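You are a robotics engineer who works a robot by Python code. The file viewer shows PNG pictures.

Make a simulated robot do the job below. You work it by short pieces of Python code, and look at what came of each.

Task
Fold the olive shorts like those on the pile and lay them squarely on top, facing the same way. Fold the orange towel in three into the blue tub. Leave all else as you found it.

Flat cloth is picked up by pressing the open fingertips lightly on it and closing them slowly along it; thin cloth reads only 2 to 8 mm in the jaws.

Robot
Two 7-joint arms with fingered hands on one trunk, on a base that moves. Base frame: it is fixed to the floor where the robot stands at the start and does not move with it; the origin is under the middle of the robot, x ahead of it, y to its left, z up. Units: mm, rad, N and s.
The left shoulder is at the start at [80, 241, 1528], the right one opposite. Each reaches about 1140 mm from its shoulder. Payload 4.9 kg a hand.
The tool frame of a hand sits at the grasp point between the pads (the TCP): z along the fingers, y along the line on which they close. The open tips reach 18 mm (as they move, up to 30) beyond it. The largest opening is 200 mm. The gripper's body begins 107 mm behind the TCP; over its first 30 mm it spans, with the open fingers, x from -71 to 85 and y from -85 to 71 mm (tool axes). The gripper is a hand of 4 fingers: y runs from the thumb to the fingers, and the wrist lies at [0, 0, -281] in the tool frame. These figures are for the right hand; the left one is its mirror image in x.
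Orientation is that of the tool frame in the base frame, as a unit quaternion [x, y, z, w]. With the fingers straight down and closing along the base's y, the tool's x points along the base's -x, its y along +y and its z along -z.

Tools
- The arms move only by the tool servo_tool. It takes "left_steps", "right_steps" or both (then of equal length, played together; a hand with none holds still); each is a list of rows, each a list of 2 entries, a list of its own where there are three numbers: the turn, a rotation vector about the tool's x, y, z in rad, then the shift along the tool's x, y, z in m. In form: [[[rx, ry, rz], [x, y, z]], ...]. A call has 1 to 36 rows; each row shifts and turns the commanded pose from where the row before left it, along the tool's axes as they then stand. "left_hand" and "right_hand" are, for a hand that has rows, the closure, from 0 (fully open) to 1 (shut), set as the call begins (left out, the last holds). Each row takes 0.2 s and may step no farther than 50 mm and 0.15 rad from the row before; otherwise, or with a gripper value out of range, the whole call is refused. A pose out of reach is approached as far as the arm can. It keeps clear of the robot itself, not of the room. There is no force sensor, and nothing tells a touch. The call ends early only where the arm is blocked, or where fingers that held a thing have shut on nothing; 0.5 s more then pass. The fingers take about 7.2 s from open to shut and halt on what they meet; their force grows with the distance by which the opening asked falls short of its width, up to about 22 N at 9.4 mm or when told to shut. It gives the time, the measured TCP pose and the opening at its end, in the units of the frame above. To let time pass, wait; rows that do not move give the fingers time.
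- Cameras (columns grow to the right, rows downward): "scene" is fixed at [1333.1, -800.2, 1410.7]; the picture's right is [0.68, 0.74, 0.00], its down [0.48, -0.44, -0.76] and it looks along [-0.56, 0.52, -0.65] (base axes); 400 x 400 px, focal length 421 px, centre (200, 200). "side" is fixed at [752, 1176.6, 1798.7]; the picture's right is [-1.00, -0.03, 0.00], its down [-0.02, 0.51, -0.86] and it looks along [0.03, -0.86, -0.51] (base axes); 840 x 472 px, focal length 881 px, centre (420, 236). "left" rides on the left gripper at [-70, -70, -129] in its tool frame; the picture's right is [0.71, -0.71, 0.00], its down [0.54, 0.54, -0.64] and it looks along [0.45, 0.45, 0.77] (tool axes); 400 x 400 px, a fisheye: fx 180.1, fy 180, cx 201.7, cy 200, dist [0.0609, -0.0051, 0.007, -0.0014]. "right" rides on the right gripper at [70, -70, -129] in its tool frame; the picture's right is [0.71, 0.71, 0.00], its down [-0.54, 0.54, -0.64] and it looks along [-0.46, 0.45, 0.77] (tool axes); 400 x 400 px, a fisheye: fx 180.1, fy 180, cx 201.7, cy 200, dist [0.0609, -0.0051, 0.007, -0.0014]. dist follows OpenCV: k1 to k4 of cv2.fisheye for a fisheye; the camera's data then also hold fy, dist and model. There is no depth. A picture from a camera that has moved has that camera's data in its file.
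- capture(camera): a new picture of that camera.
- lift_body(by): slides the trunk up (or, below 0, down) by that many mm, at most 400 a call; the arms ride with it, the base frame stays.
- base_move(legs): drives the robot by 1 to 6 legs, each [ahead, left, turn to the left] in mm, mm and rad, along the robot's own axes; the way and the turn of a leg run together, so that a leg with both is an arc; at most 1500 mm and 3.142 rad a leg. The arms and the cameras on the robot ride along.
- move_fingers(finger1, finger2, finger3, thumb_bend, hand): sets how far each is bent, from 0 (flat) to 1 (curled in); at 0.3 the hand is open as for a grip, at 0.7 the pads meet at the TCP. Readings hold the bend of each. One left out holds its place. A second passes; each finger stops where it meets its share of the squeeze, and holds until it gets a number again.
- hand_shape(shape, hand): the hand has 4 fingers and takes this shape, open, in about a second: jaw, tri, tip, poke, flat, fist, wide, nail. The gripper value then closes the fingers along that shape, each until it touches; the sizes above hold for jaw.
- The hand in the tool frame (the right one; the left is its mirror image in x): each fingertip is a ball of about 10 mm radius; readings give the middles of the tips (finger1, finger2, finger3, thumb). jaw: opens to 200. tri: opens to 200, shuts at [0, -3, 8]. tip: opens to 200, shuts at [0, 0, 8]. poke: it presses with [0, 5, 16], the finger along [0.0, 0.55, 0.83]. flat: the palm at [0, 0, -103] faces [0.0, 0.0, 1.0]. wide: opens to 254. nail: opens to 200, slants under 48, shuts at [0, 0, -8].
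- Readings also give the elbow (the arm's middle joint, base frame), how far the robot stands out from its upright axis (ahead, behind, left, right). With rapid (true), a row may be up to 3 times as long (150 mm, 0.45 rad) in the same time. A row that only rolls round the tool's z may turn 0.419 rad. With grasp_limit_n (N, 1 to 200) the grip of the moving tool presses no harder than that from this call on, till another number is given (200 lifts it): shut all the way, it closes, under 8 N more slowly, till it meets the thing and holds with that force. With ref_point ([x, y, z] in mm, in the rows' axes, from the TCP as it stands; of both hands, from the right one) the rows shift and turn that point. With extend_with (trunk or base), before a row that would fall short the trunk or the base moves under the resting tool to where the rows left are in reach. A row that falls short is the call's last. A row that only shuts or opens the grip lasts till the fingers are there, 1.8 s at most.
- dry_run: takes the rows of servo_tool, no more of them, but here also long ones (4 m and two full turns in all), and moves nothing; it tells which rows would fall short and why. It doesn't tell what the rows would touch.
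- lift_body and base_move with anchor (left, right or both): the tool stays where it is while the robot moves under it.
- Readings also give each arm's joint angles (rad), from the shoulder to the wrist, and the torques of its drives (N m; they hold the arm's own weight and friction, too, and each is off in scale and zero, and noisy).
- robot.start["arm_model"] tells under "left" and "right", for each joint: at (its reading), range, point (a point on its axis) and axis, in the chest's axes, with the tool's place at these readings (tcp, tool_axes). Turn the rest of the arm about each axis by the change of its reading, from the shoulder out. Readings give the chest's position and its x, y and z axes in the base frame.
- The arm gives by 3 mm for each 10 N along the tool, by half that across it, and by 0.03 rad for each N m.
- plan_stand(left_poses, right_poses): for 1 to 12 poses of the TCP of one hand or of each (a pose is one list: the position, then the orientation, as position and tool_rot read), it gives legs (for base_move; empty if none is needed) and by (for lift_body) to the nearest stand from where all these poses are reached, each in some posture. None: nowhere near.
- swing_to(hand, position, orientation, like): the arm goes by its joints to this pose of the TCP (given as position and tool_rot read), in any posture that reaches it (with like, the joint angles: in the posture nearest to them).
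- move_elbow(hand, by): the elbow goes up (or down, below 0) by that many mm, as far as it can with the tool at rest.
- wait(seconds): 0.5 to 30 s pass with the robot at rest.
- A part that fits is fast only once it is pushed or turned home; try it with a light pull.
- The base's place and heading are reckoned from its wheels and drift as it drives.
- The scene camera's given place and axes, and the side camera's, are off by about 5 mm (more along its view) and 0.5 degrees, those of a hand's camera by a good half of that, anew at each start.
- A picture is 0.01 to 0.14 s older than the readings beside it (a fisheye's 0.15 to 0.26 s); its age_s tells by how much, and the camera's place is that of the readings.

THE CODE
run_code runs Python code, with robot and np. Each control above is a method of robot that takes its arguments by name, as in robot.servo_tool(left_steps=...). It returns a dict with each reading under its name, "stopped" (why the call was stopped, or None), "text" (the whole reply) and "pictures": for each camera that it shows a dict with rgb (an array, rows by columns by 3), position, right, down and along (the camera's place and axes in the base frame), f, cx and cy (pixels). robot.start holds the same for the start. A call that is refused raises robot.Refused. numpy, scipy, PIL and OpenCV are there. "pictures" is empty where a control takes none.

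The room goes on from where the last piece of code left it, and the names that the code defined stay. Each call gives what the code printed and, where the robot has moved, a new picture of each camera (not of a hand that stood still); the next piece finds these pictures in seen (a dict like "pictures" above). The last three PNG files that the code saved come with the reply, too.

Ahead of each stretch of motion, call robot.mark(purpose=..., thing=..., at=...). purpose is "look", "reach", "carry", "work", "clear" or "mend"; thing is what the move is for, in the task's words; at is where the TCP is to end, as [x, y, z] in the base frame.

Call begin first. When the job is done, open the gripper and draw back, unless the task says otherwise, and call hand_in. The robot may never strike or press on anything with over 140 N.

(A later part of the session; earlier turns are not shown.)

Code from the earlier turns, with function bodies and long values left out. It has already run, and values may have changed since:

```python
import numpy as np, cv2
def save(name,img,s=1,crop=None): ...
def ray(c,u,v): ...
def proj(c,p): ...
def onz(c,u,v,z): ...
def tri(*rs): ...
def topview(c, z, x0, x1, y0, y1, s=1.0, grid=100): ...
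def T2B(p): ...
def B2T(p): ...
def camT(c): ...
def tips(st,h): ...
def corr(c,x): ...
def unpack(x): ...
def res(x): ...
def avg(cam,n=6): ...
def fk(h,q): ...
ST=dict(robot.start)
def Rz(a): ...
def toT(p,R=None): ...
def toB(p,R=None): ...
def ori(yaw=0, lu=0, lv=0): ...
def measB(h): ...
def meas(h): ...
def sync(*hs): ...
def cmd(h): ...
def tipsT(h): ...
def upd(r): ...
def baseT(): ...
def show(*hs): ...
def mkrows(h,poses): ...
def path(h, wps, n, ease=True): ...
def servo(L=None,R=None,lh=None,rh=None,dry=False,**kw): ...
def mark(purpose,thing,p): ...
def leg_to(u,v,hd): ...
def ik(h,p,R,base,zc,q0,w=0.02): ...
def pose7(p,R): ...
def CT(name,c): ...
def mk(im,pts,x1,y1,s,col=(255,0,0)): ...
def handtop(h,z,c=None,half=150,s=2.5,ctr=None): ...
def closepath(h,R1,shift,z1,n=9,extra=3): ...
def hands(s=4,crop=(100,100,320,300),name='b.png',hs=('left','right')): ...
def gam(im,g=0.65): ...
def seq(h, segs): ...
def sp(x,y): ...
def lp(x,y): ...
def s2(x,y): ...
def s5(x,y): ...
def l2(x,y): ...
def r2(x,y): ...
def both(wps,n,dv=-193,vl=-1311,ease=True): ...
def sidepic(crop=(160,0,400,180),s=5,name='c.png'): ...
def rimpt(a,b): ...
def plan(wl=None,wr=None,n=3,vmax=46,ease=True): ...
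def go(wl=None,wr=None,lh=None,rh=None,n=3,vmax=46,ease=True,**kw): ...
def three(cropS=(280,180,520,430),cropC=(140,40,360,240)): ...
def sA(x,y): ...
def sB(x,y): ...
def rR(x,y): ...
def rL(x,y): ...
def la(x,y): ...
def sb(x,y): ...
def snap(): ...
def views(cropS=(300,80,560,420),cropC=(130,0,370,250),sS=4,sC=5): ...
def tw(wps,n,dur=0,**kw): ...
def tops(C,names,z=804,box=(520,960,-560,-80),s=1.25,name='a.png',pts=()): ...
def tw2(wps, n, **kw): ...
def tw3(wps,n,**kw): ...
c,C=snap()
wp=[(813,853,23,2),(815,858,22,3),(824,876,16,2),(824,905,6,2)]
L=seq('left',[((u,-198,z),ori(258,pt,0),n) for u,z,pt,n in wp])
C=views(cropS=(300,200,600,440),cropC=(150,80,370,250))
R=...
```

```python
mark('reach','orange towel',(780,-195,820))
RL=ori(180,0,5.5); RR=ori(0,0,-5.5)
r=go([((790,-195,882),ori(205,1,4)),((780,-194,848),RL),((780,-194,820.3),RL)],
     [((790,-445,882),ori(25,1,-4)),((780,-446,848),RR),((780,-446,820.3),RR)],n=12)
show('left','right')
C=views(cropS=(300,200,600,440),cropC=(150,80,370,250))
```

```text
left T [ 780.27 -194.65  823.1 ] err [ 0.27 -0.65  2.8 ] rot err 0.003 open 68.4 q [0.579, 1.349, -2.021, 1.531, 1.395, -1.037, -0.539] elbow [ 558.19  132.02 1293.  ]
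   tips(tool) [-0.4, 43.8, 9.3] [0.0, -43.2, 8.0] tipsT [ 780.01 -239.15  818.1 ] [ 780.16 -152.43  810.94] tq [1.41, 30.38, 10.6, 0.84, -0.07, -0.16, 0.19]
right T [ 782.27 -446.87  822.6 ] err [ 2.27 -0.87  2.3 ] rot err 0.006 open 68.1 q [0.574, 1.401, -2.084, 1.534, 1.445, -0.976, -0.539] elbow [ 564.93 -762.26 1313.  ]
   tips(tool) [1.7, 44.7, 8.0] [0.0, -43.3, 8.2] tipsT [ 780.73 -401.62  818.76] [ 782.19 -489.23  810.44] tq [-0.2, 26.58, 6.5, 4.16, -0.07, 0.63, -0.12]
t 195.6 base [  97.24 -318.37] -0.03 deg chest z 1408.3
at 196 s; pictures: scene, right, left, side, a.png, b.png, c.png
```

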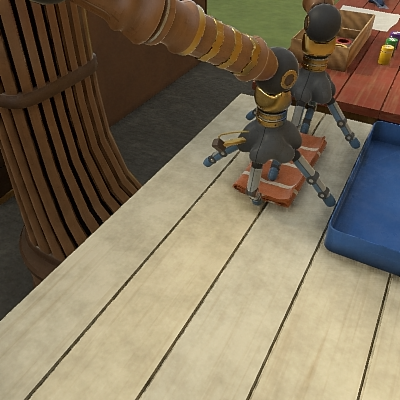

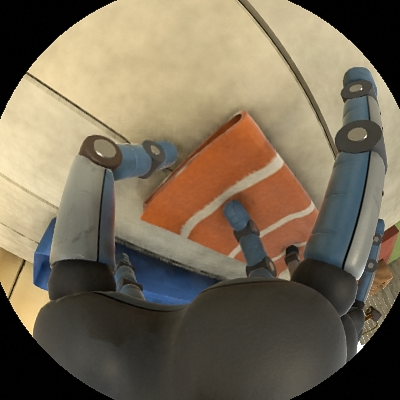

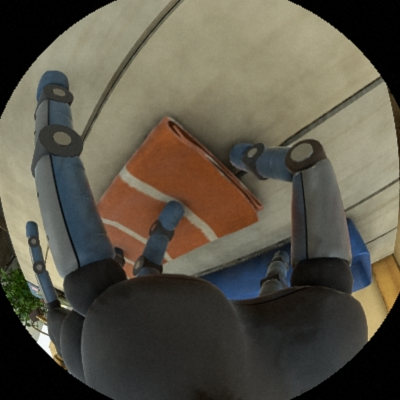

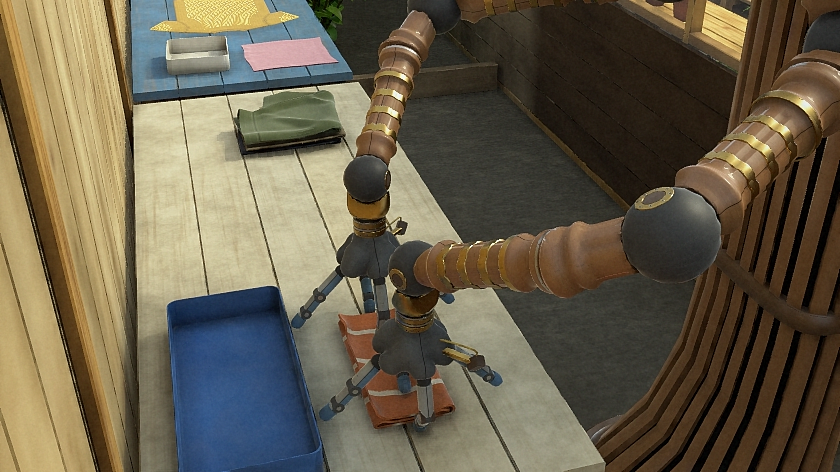

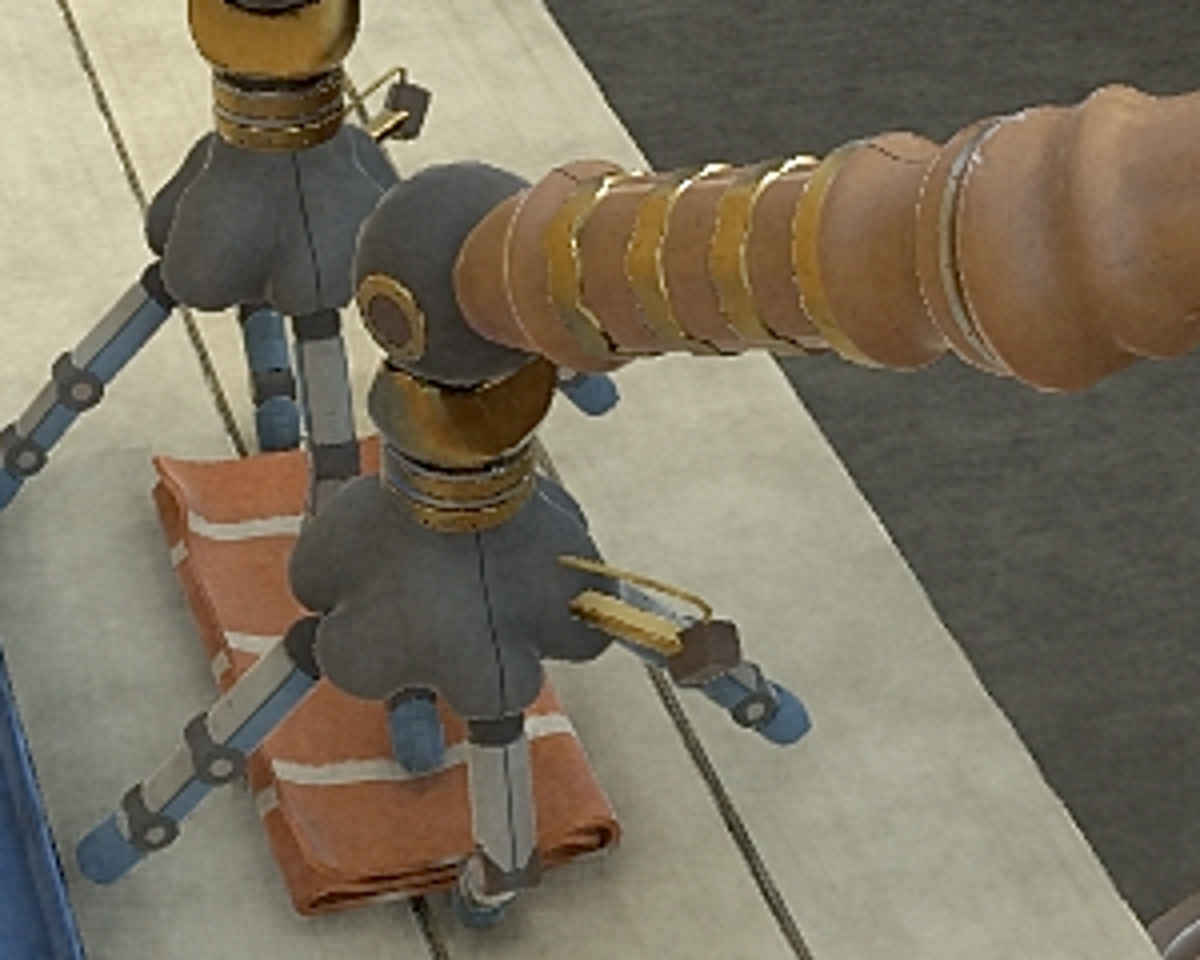

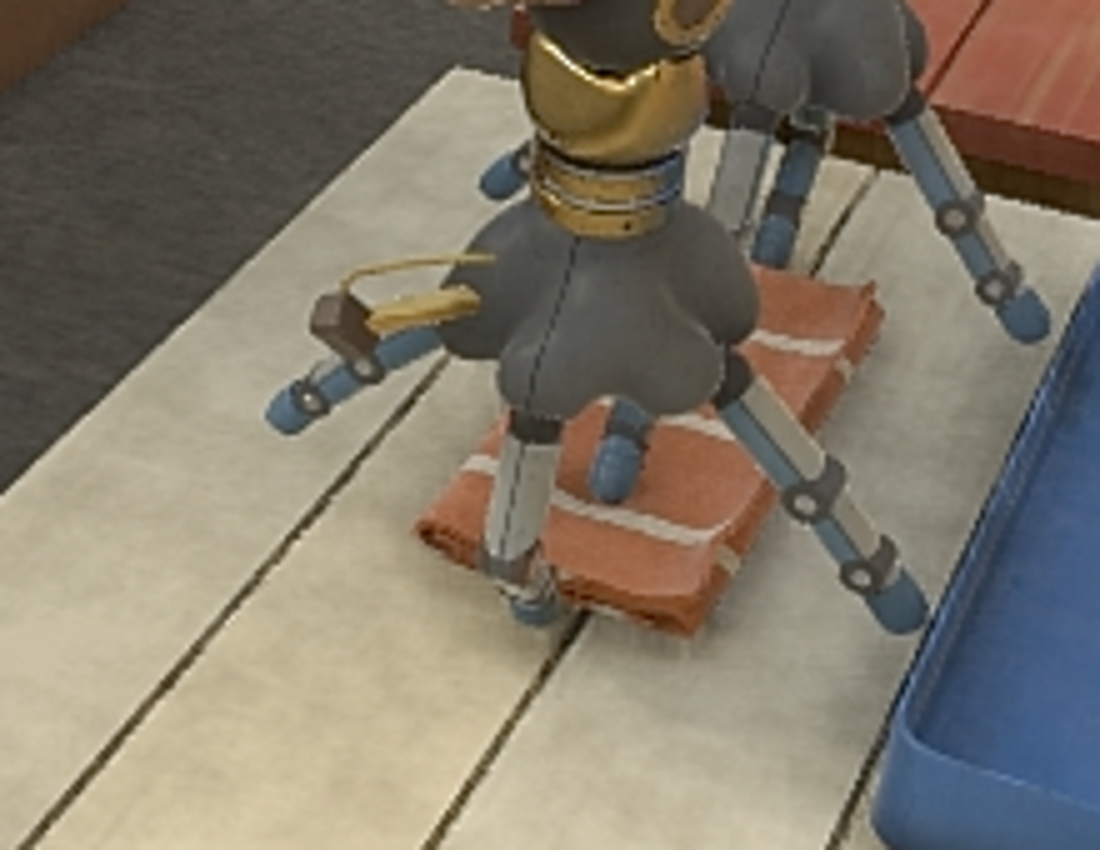

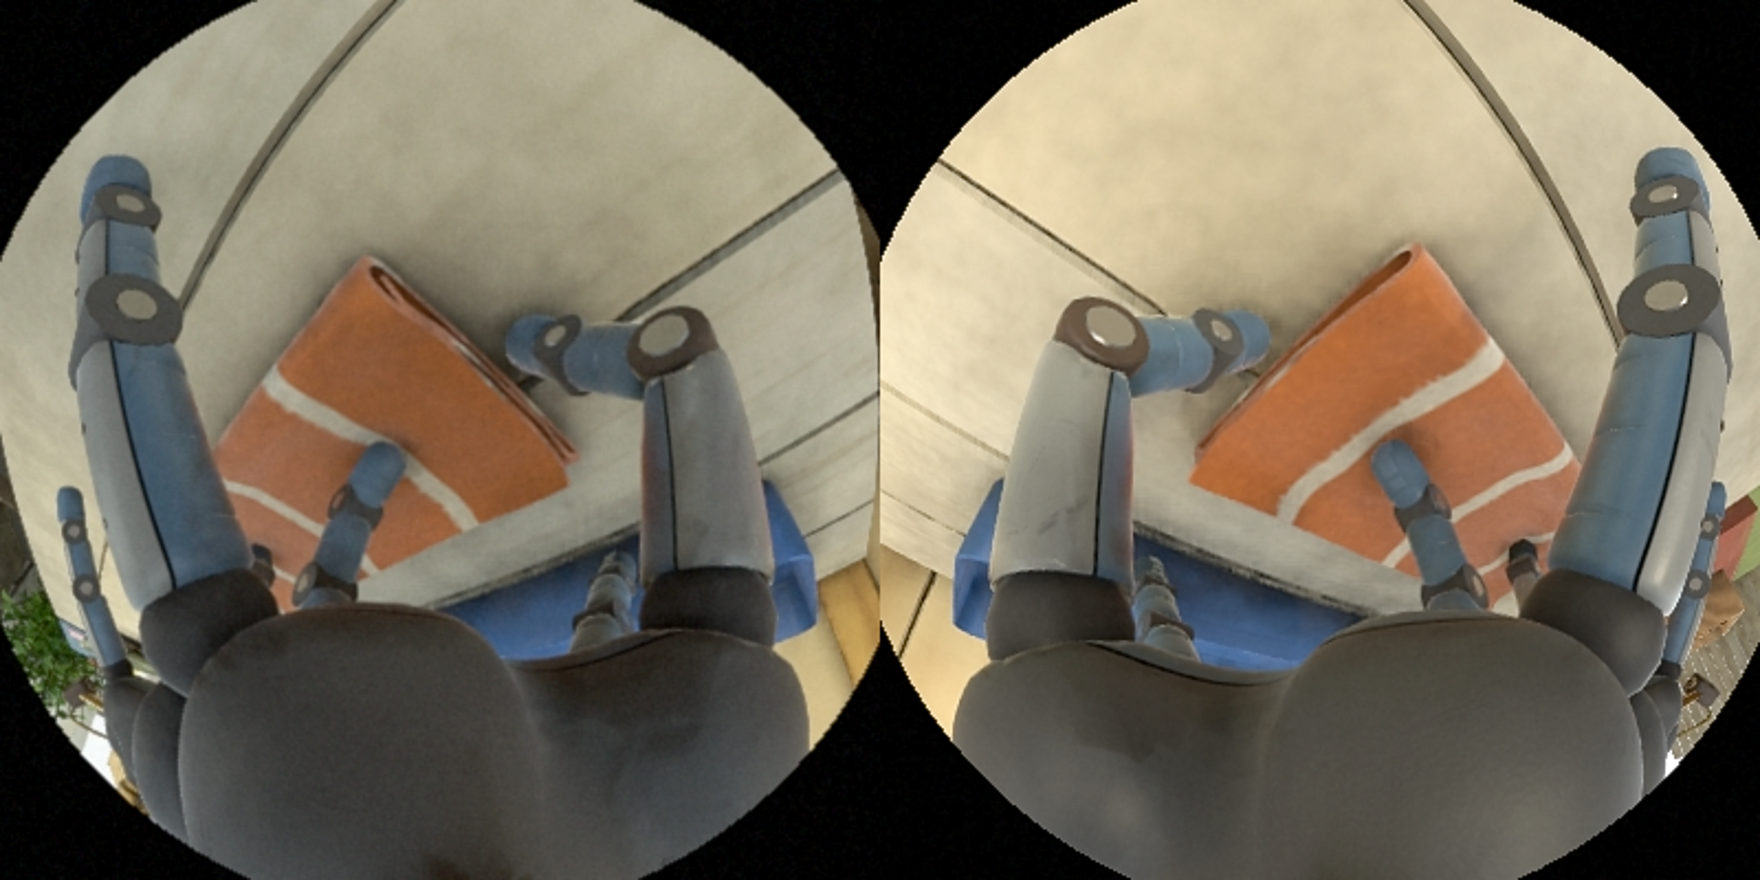

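```python
mark('reach','orange towel',(780,-225,818))
L=[];R=[]
n=11
for i in range(1,n+3):
    t=min(i/n,1); half=44-31*t; ln=5.5+3.0*t
    z=808.0+8*np.cos(np.radians(ln))+half*np.sin(np.radians(ln))
    L.append((np.array([780,-194-31*t,z]),ori(180,0,ln))); R.append((np.array([780,-446+31*t,z]),ori(0,0,-ln)))
print([round(p[2],1) for p,_ in L])
r=servo(L,R,1,1)
show('left','right')
print({k:v for k,v in ST.items() if 'bend' in k or 'finger' in k})
C=views(cropS=(300,200,600,440),cropC=(150,80,370,250))
```

```text
[np.float64(820.1), np.float64(820.0), np.float64(819.9), np.float64(819.7), np.float64(819.5), np.float64(819.3), np.float64(819.1), np.float64(818.8), np.float64(818.5), np.float64(818.2), np.float64(817.8), np.float64(817.8), np.float64(817.8)]
left T [ 780.62 -225.83  821.  ] err [ 0.62 -0.83  3.17] rot err 0.002 open 13.5 q [0.553, 1.323, -2.0, 1.51, 1.408, -1.009, -0.546] elbow [ 560.57  119.72 1283.  ]
   tips(tool) [-0.1, 14.4, 6.2] [0.2, -11.2, 6.6] tipsT [ 780.54 -240.99  817.02] [ 780.8  -215.74  812.8 ] tq [2.77, 30.82, 10.04, 0.11, -0.73, -0.45, 0.21]
right T [ 782.92 -414.54  820.8 ] err [2.92 0.46 2.97] rot err 0.011 open 13.2 q [0.56, 1.365, -2.051, 1.518, 1.45, -0.949, -0.552] elbow [ 565.05 -754.95 1299.  ]
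   tips(tool) [1.6, 15.1, 6.5] [0.0, -12.4, 6.8] tipsT [ 781.39 -398.6   816.73] [ 782.94 -425.72  812.14] tq [3.05, 26.22, 5.47, 5.03, -0.31, -0.31, -0.12]
t 198.7 base [  97.24 -318.37] -0.03 deg chest z 1409.3
{'left_bend': [0.13, 0.69, 0.14, 0.68], 'left_fingertips': [[-134.5, 0.3, -3.7], [-0.1, 14.4, 6.2], [133.0, 0.0, -1.5], [0.2, -11.2, 6.6]], 'right_bend': [0.1, 0.69, 0.1, 0.68], 'right_fingertips': [[138.0, -0.3, -6.7], [1.6, 15.1, 6.5], [-137.7, 0.2, -7.4], [0.0, -12.4, 6.8]]}
at 201 s; pictures: scene, right, left, side, a.png, b.png, c.png
```

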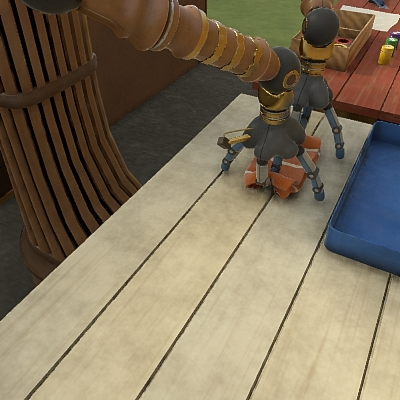

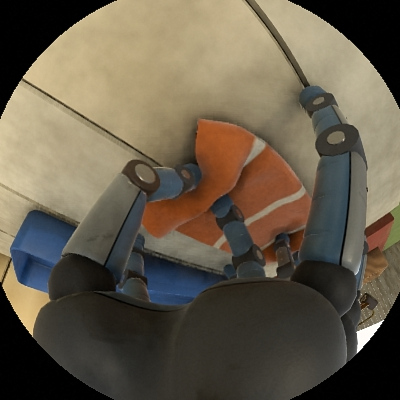

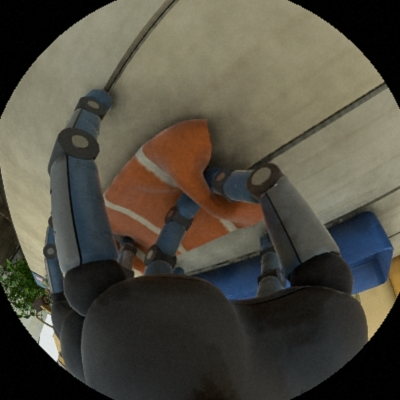

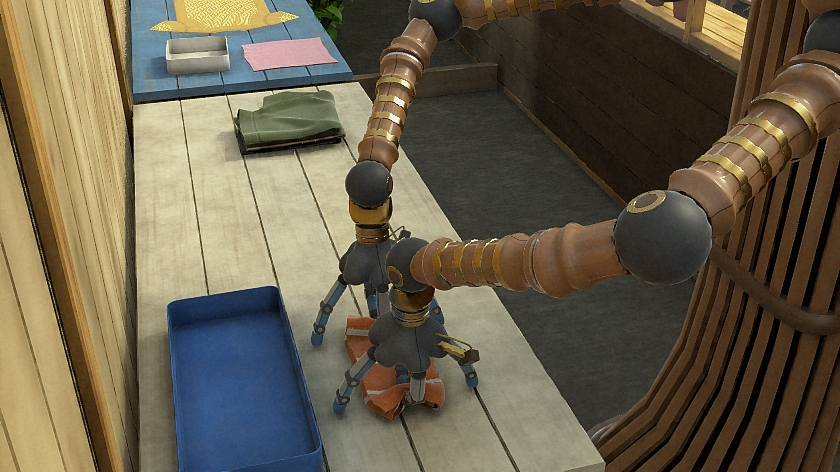

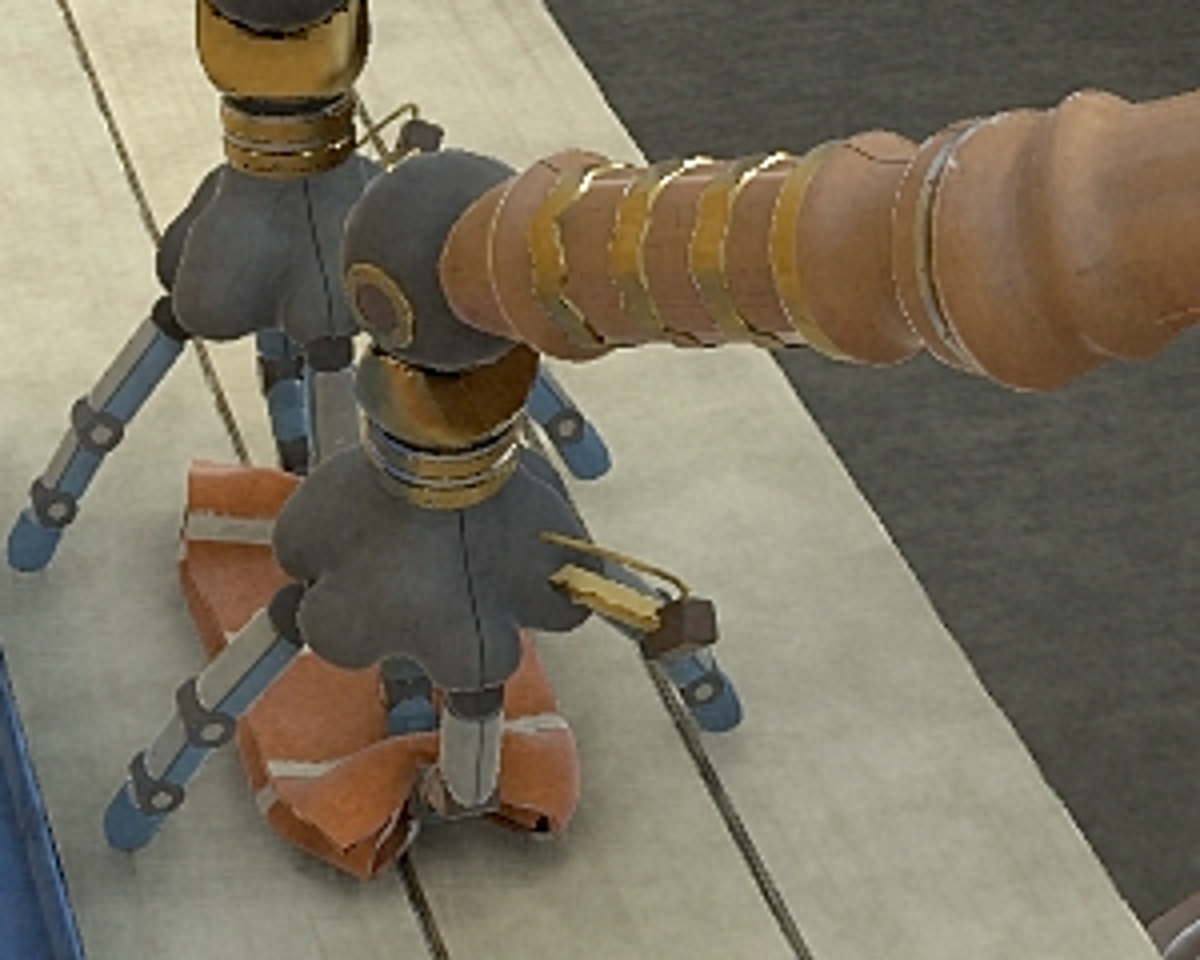

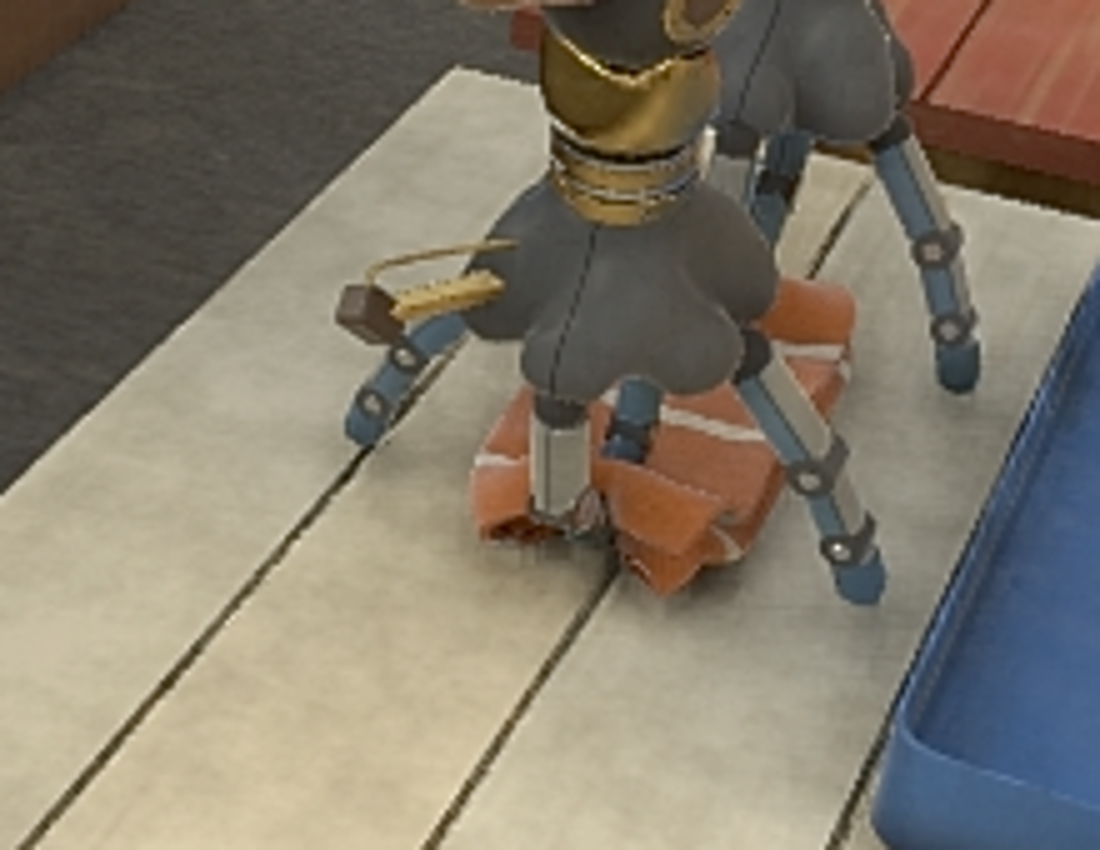

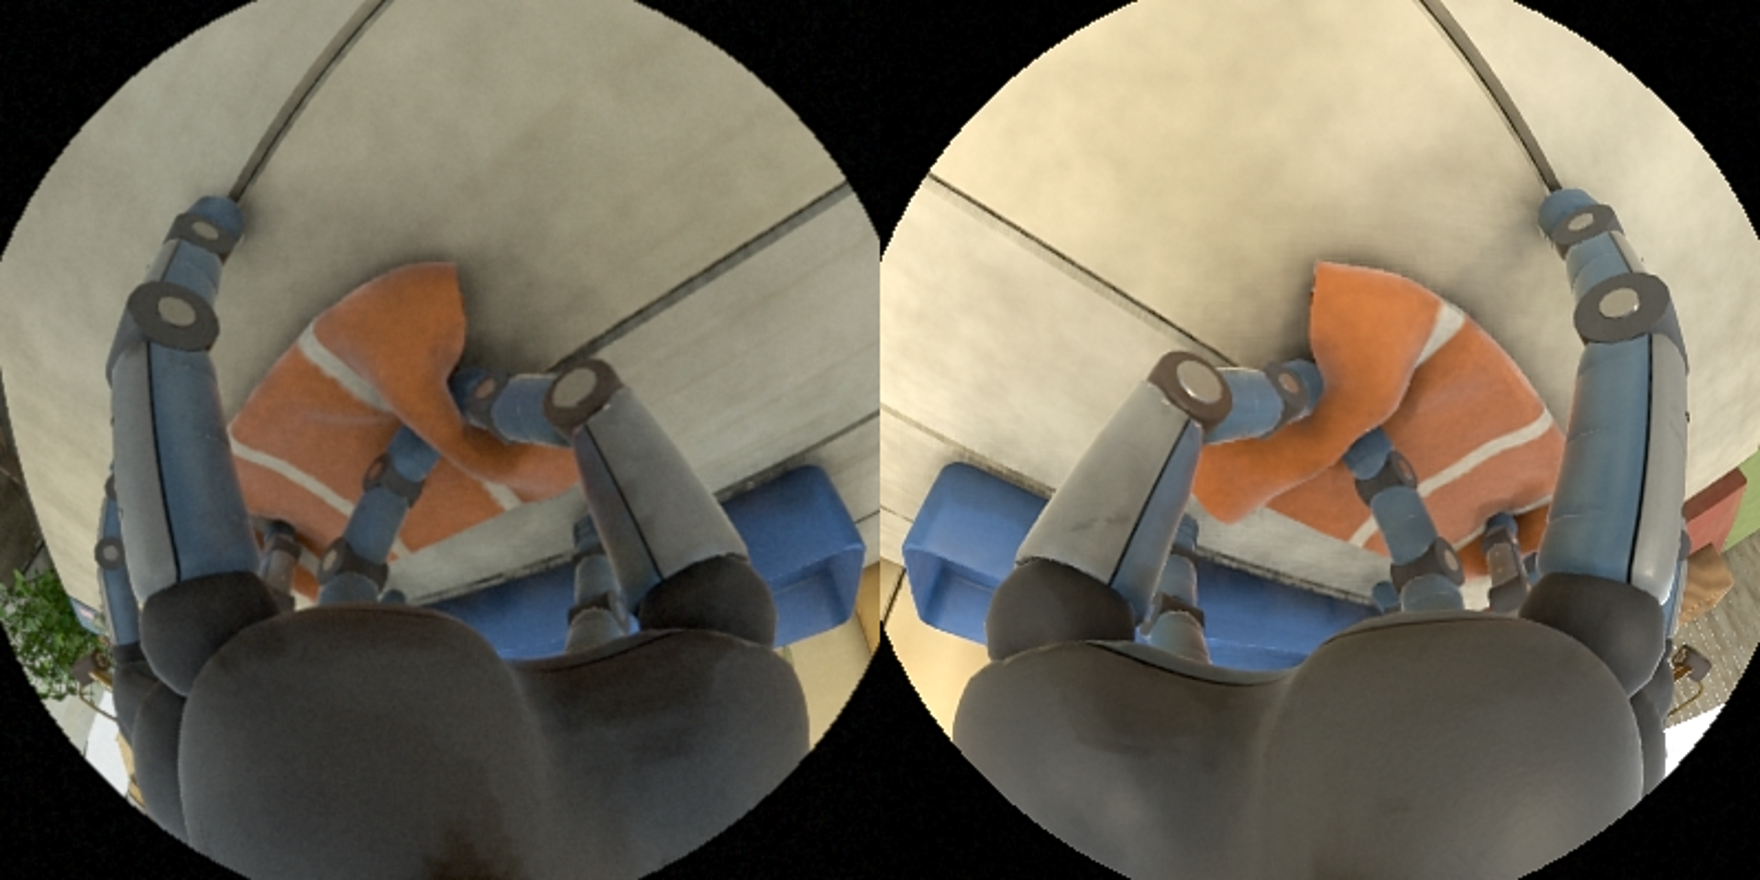

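```python
mark('carry','orange towel',(1050,-225,880))
RL=ori(180,0,8.5); RR=ori(0,0,-8.5)
r=go([((780,-225,850),RL),((790,-224,935),RL)],[((780,-415,850),RR),((790,-416,935),RR)],n=6)
show('left','right')
print({k:v for k,v in ST.items() if 'bend' in k or 'finger' in k})
C=views(cropS=(280,160,560,440),cropC=(170,50,390,250))
```

```text
left T [ 790.35 -224.62  935.4 ] err [ 0.35 -0.62  0.4 ] rot err 0.005 open 13.4 q [0.592, 1.48, -1.902, 1.646, 1.524, -1.119, -0.51] elbow [ 566.6   141.94 1353.  ]
   tips(tool) [-0.1, 14.4, 6.2] [0.3, -11.2, 5.8] tipsT [ 790.29 -239.77  931.35] [ 790.59 -214.38  928.04] tq [2.16, 34.89, 15.17, 0.47, -0.18, -0.23, 0.21]
right T [ 792.59 -416.15  935.1 ] err [ 2.59 -0.15  0.1 ] rot err 0.006 open 12.7 q [0.604, 1.524, -1.95, 1.653, 1.562, -1.061, -0.524] elbow [ 566.7  -776.47 1370.  ]
   tips(tool) [1.6, 15.1, 6.5] [0.0, -12.4, 6.8] tipsT [ 791.03 -400.23  930.99] [ 792.57 -427.36  926.48] tq [2.19, 30.95, 9.5, 3.52, -0.06, 0.02, -0.23]
t 203.6 base [  97.24 -318.37] -0.03 deg chest z 1406.5
{'left_bend': [0.26, 0.69, 0.26, 0.68], 'left_fingertips': [[-114.6, -0.9, 6.4], [-0.1, 14.4, 6.2], [115.4, 0.5, 6.0], [0.3, -11.2, 5.8]], 'right_bend': [0.26, 0.69, 0.26, 0.68], 'right_fingertips': [[116.0, 0.2, 5.9], [1.6, 15.1, 6.5], [-115.7, 0.0, 6.6], [0.0, -12.4, 6.8]]}
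at 204 s; pictures: scene, right, left, side, a.png, b.png, c.png
```

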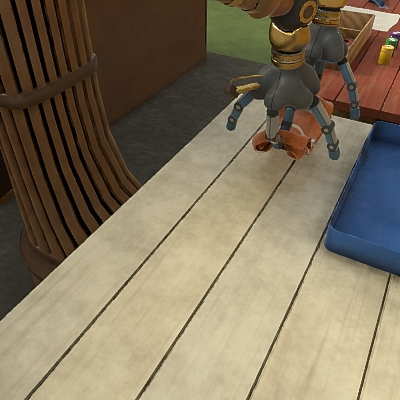

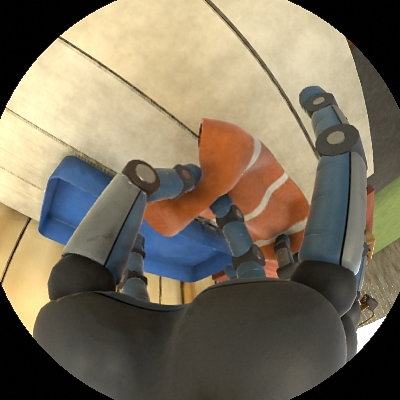

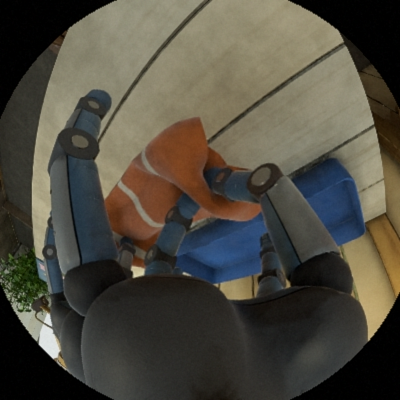

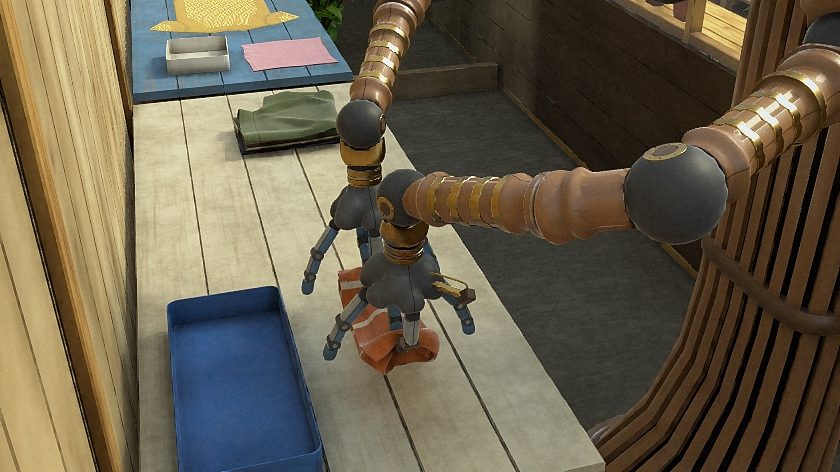

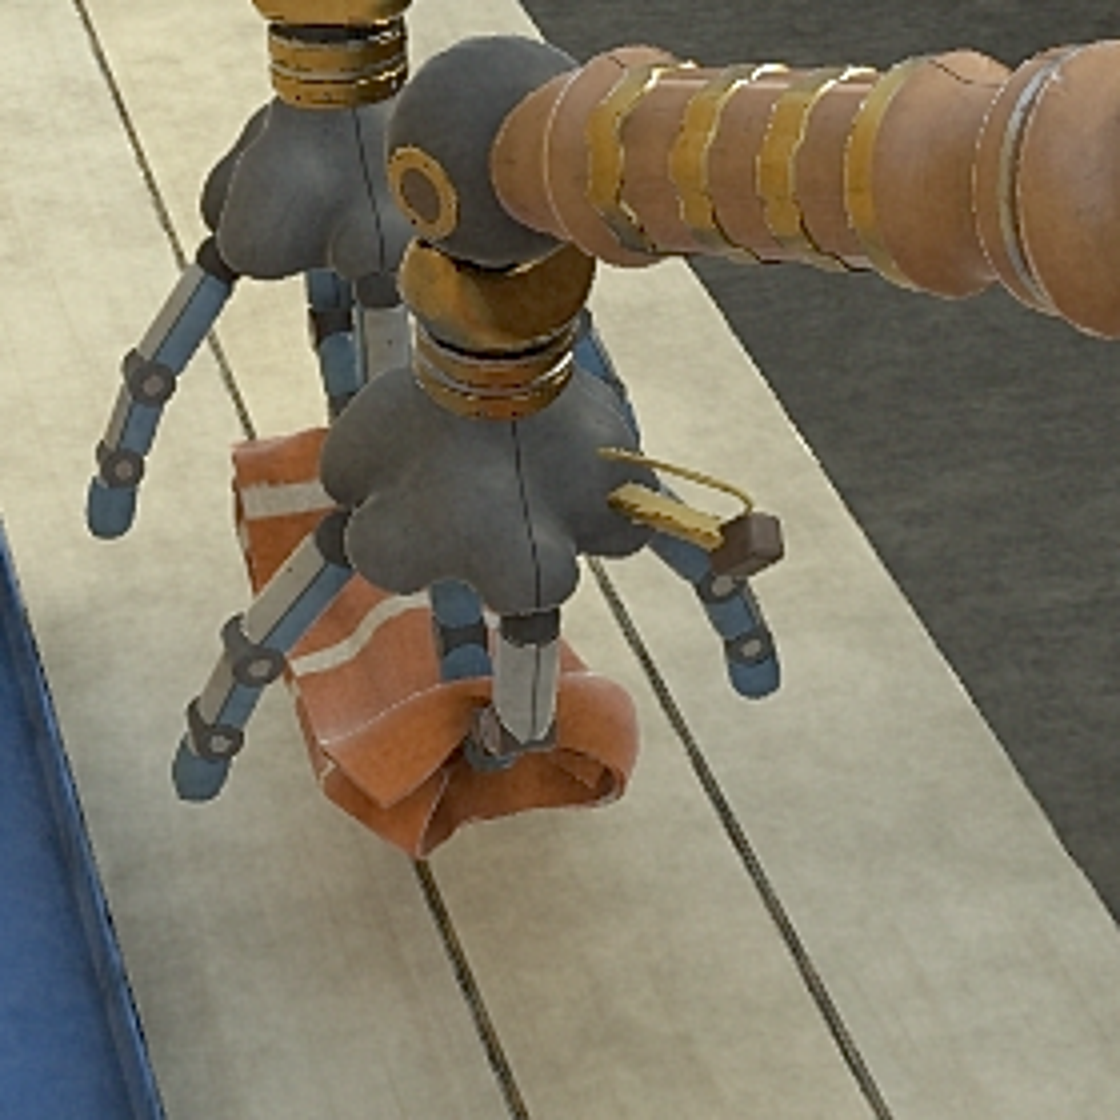

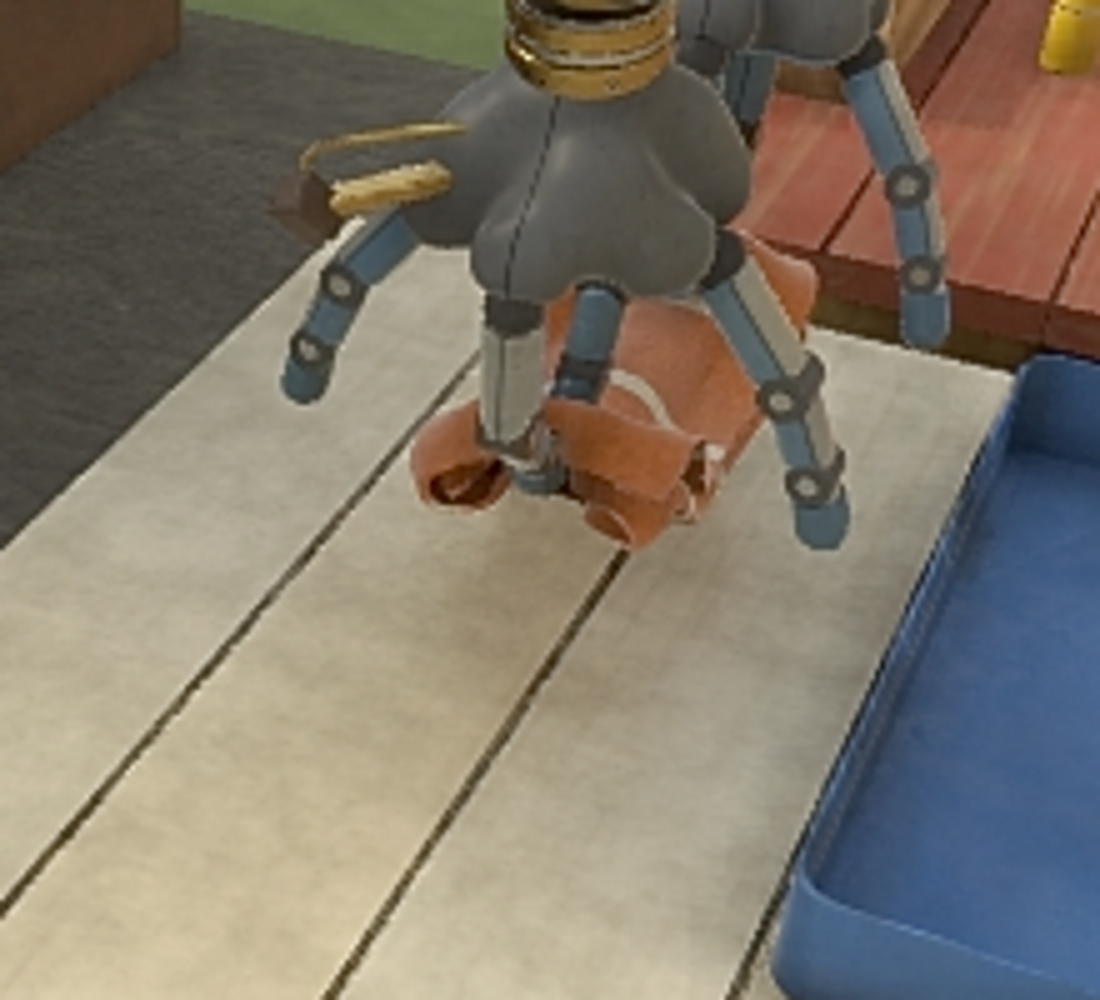

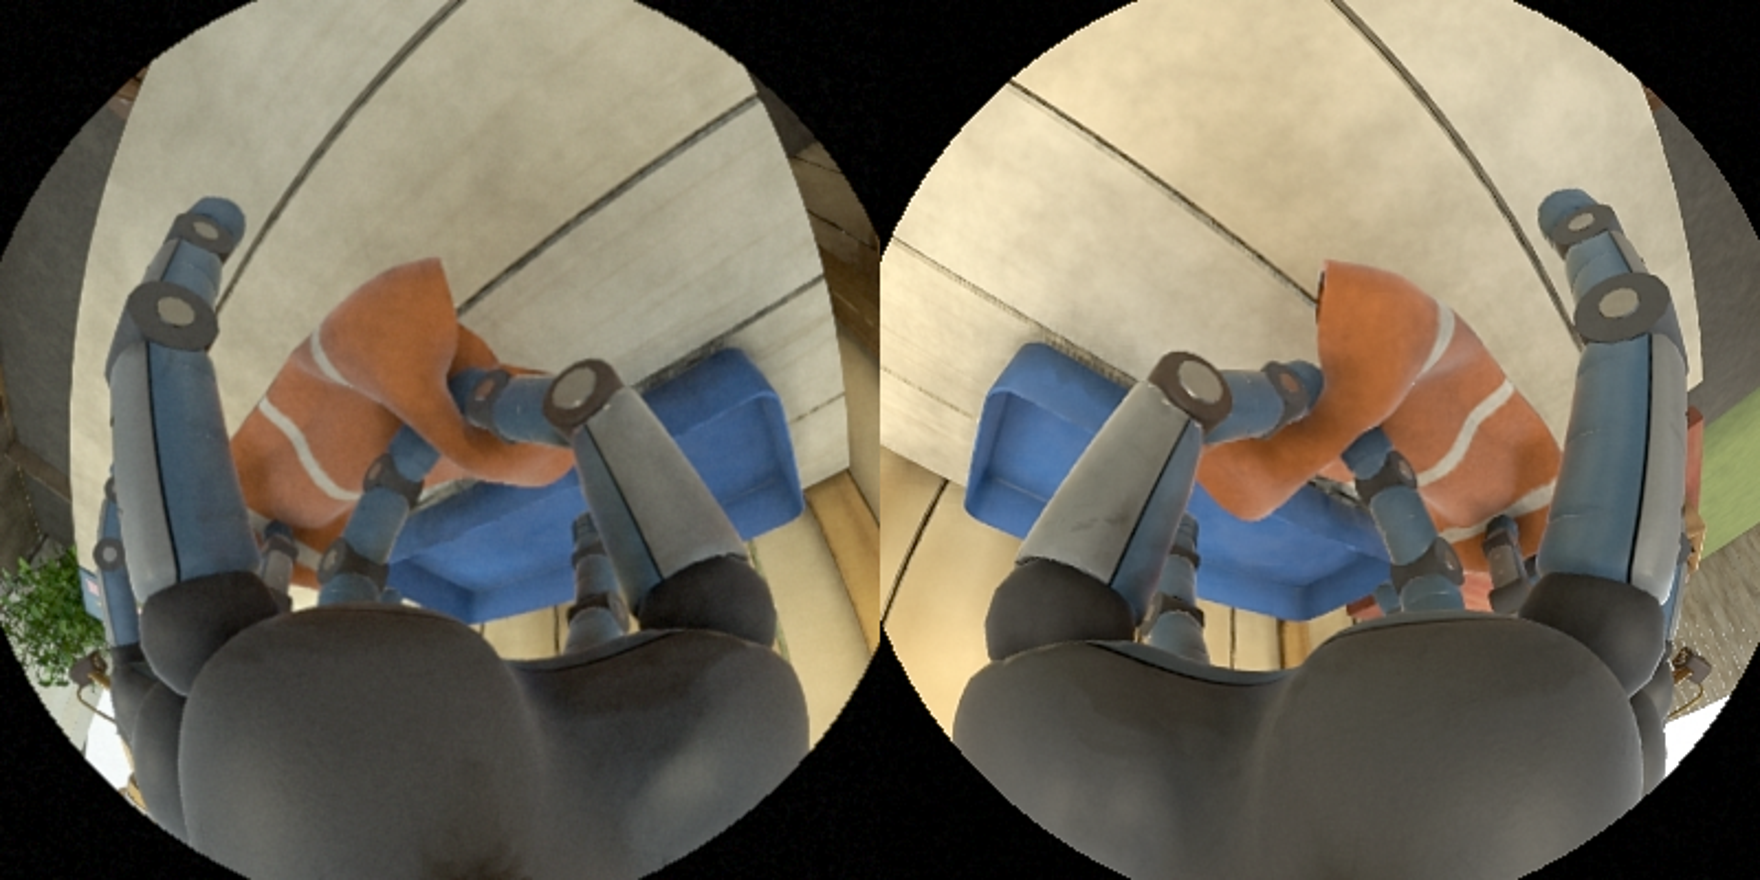

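```python
def onv(c,px,v):
    o=np.array(c['position']); d=ray(c,*px) if ray.__code__.co_argcount==3 else ray(c,px)
    if isinstance(d,tuple): o,d=d
    return o+d*(v-o[1])/d[1]
for nm,px,vs in (('side',(280+420/4,160+857/4),(-175,-190)),('side',(280+520/4,160+805/4),(-175,-190)),('side',(280+292/4,160+680/4),(-325,)),('scene',(170+632/5,50+548/5),(-455,-465)),('scene',(170+692/5,50+520/5),(-415,))):
    for v in vs: print(nm,px,v,onv(C[nm],px,v))
print(leg_to(217,-318,0))
```

```text
side (385.0, 374.25) -175 [ 829.58 -175.    910.58]
side (385.0, 374.25) -190 [ 826.03 -190.    897.93]
side (410.0, 361.25) -175 [ 788.99 -175.    927.54]
side (410.0, 361.25) -190 [ 784.86 -190.    915.13]
side (353.0, 330.0) -325 [ 848.63 -325.    892.95]
scene (296.4, 159.6) -455 [ 843.9  -455.    916.42]
scene (296.4, 159.6) -465 [ 846.25 -465.    923.26]
scene (308.4, 154.0) -415 [ 857.49 -415.    911.12]
[119.75552260781475, 0.400536155041014, 0.000558260979495526]
at 204 s; pictures: none, as the robot has not moved
```

```python
mark('carry','orange towel',(1046,-225,915))
r=upd(robot.base_move(legs=[[120,0,0]])); sync()
show('left','right')
c,C=snap()
tops(C,['left','right'],z=801,box=(560,1100,-600,-20),s=1.5,name='a.png')
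tops(C,['left','right'],z=857,box=(800,1260,-600,-20),s=1.5,name='b.png')
```

```text
left T [ 912.74 -222.28  934.3 ] err [0. 0. 0.] rot err 0.000 open 13.4 q [0.592, 1.478, -1.902, 1.642, 1.524, -1.119, -0.511] elbow [ 686.75  143.52 1352.  ]
   tips(tool) [-0.1, 14.4, 6.2] [0.3, -11.2, 5.8] tipsT [ 912.7  -237.43  930.25] [ 912.95 -212.04  926.94] tq [2.33, 35.41, 15.02, 0.4, -0.21, -0.25, 0.24]
right T [ 915.11 -413.74  933.7 ] err [0. 0. 0.] rot err 0.000 open 12.7 q [0.599, 1.522, -1.95, 1.648, 1.566, -1.065, -0.525] elbow [ 690.62 -772.94 1370.  ]
   tips(tool) [1.6, 15.1, 6.5] [0.0, -12.4, 6.8] tipsT [ 913.53 -397.84  929.54] [ 915.05 -424.98  925.12] tq [2.78, 31.47, 9.21, 3.88, -0.07, 0.34, -0.03]
t 206.2 base [ 219.76 -315.96] 0.37 deg chest z 1406.5
at 206 s; pictures: scene, right, left, side, a.png, b.png
```

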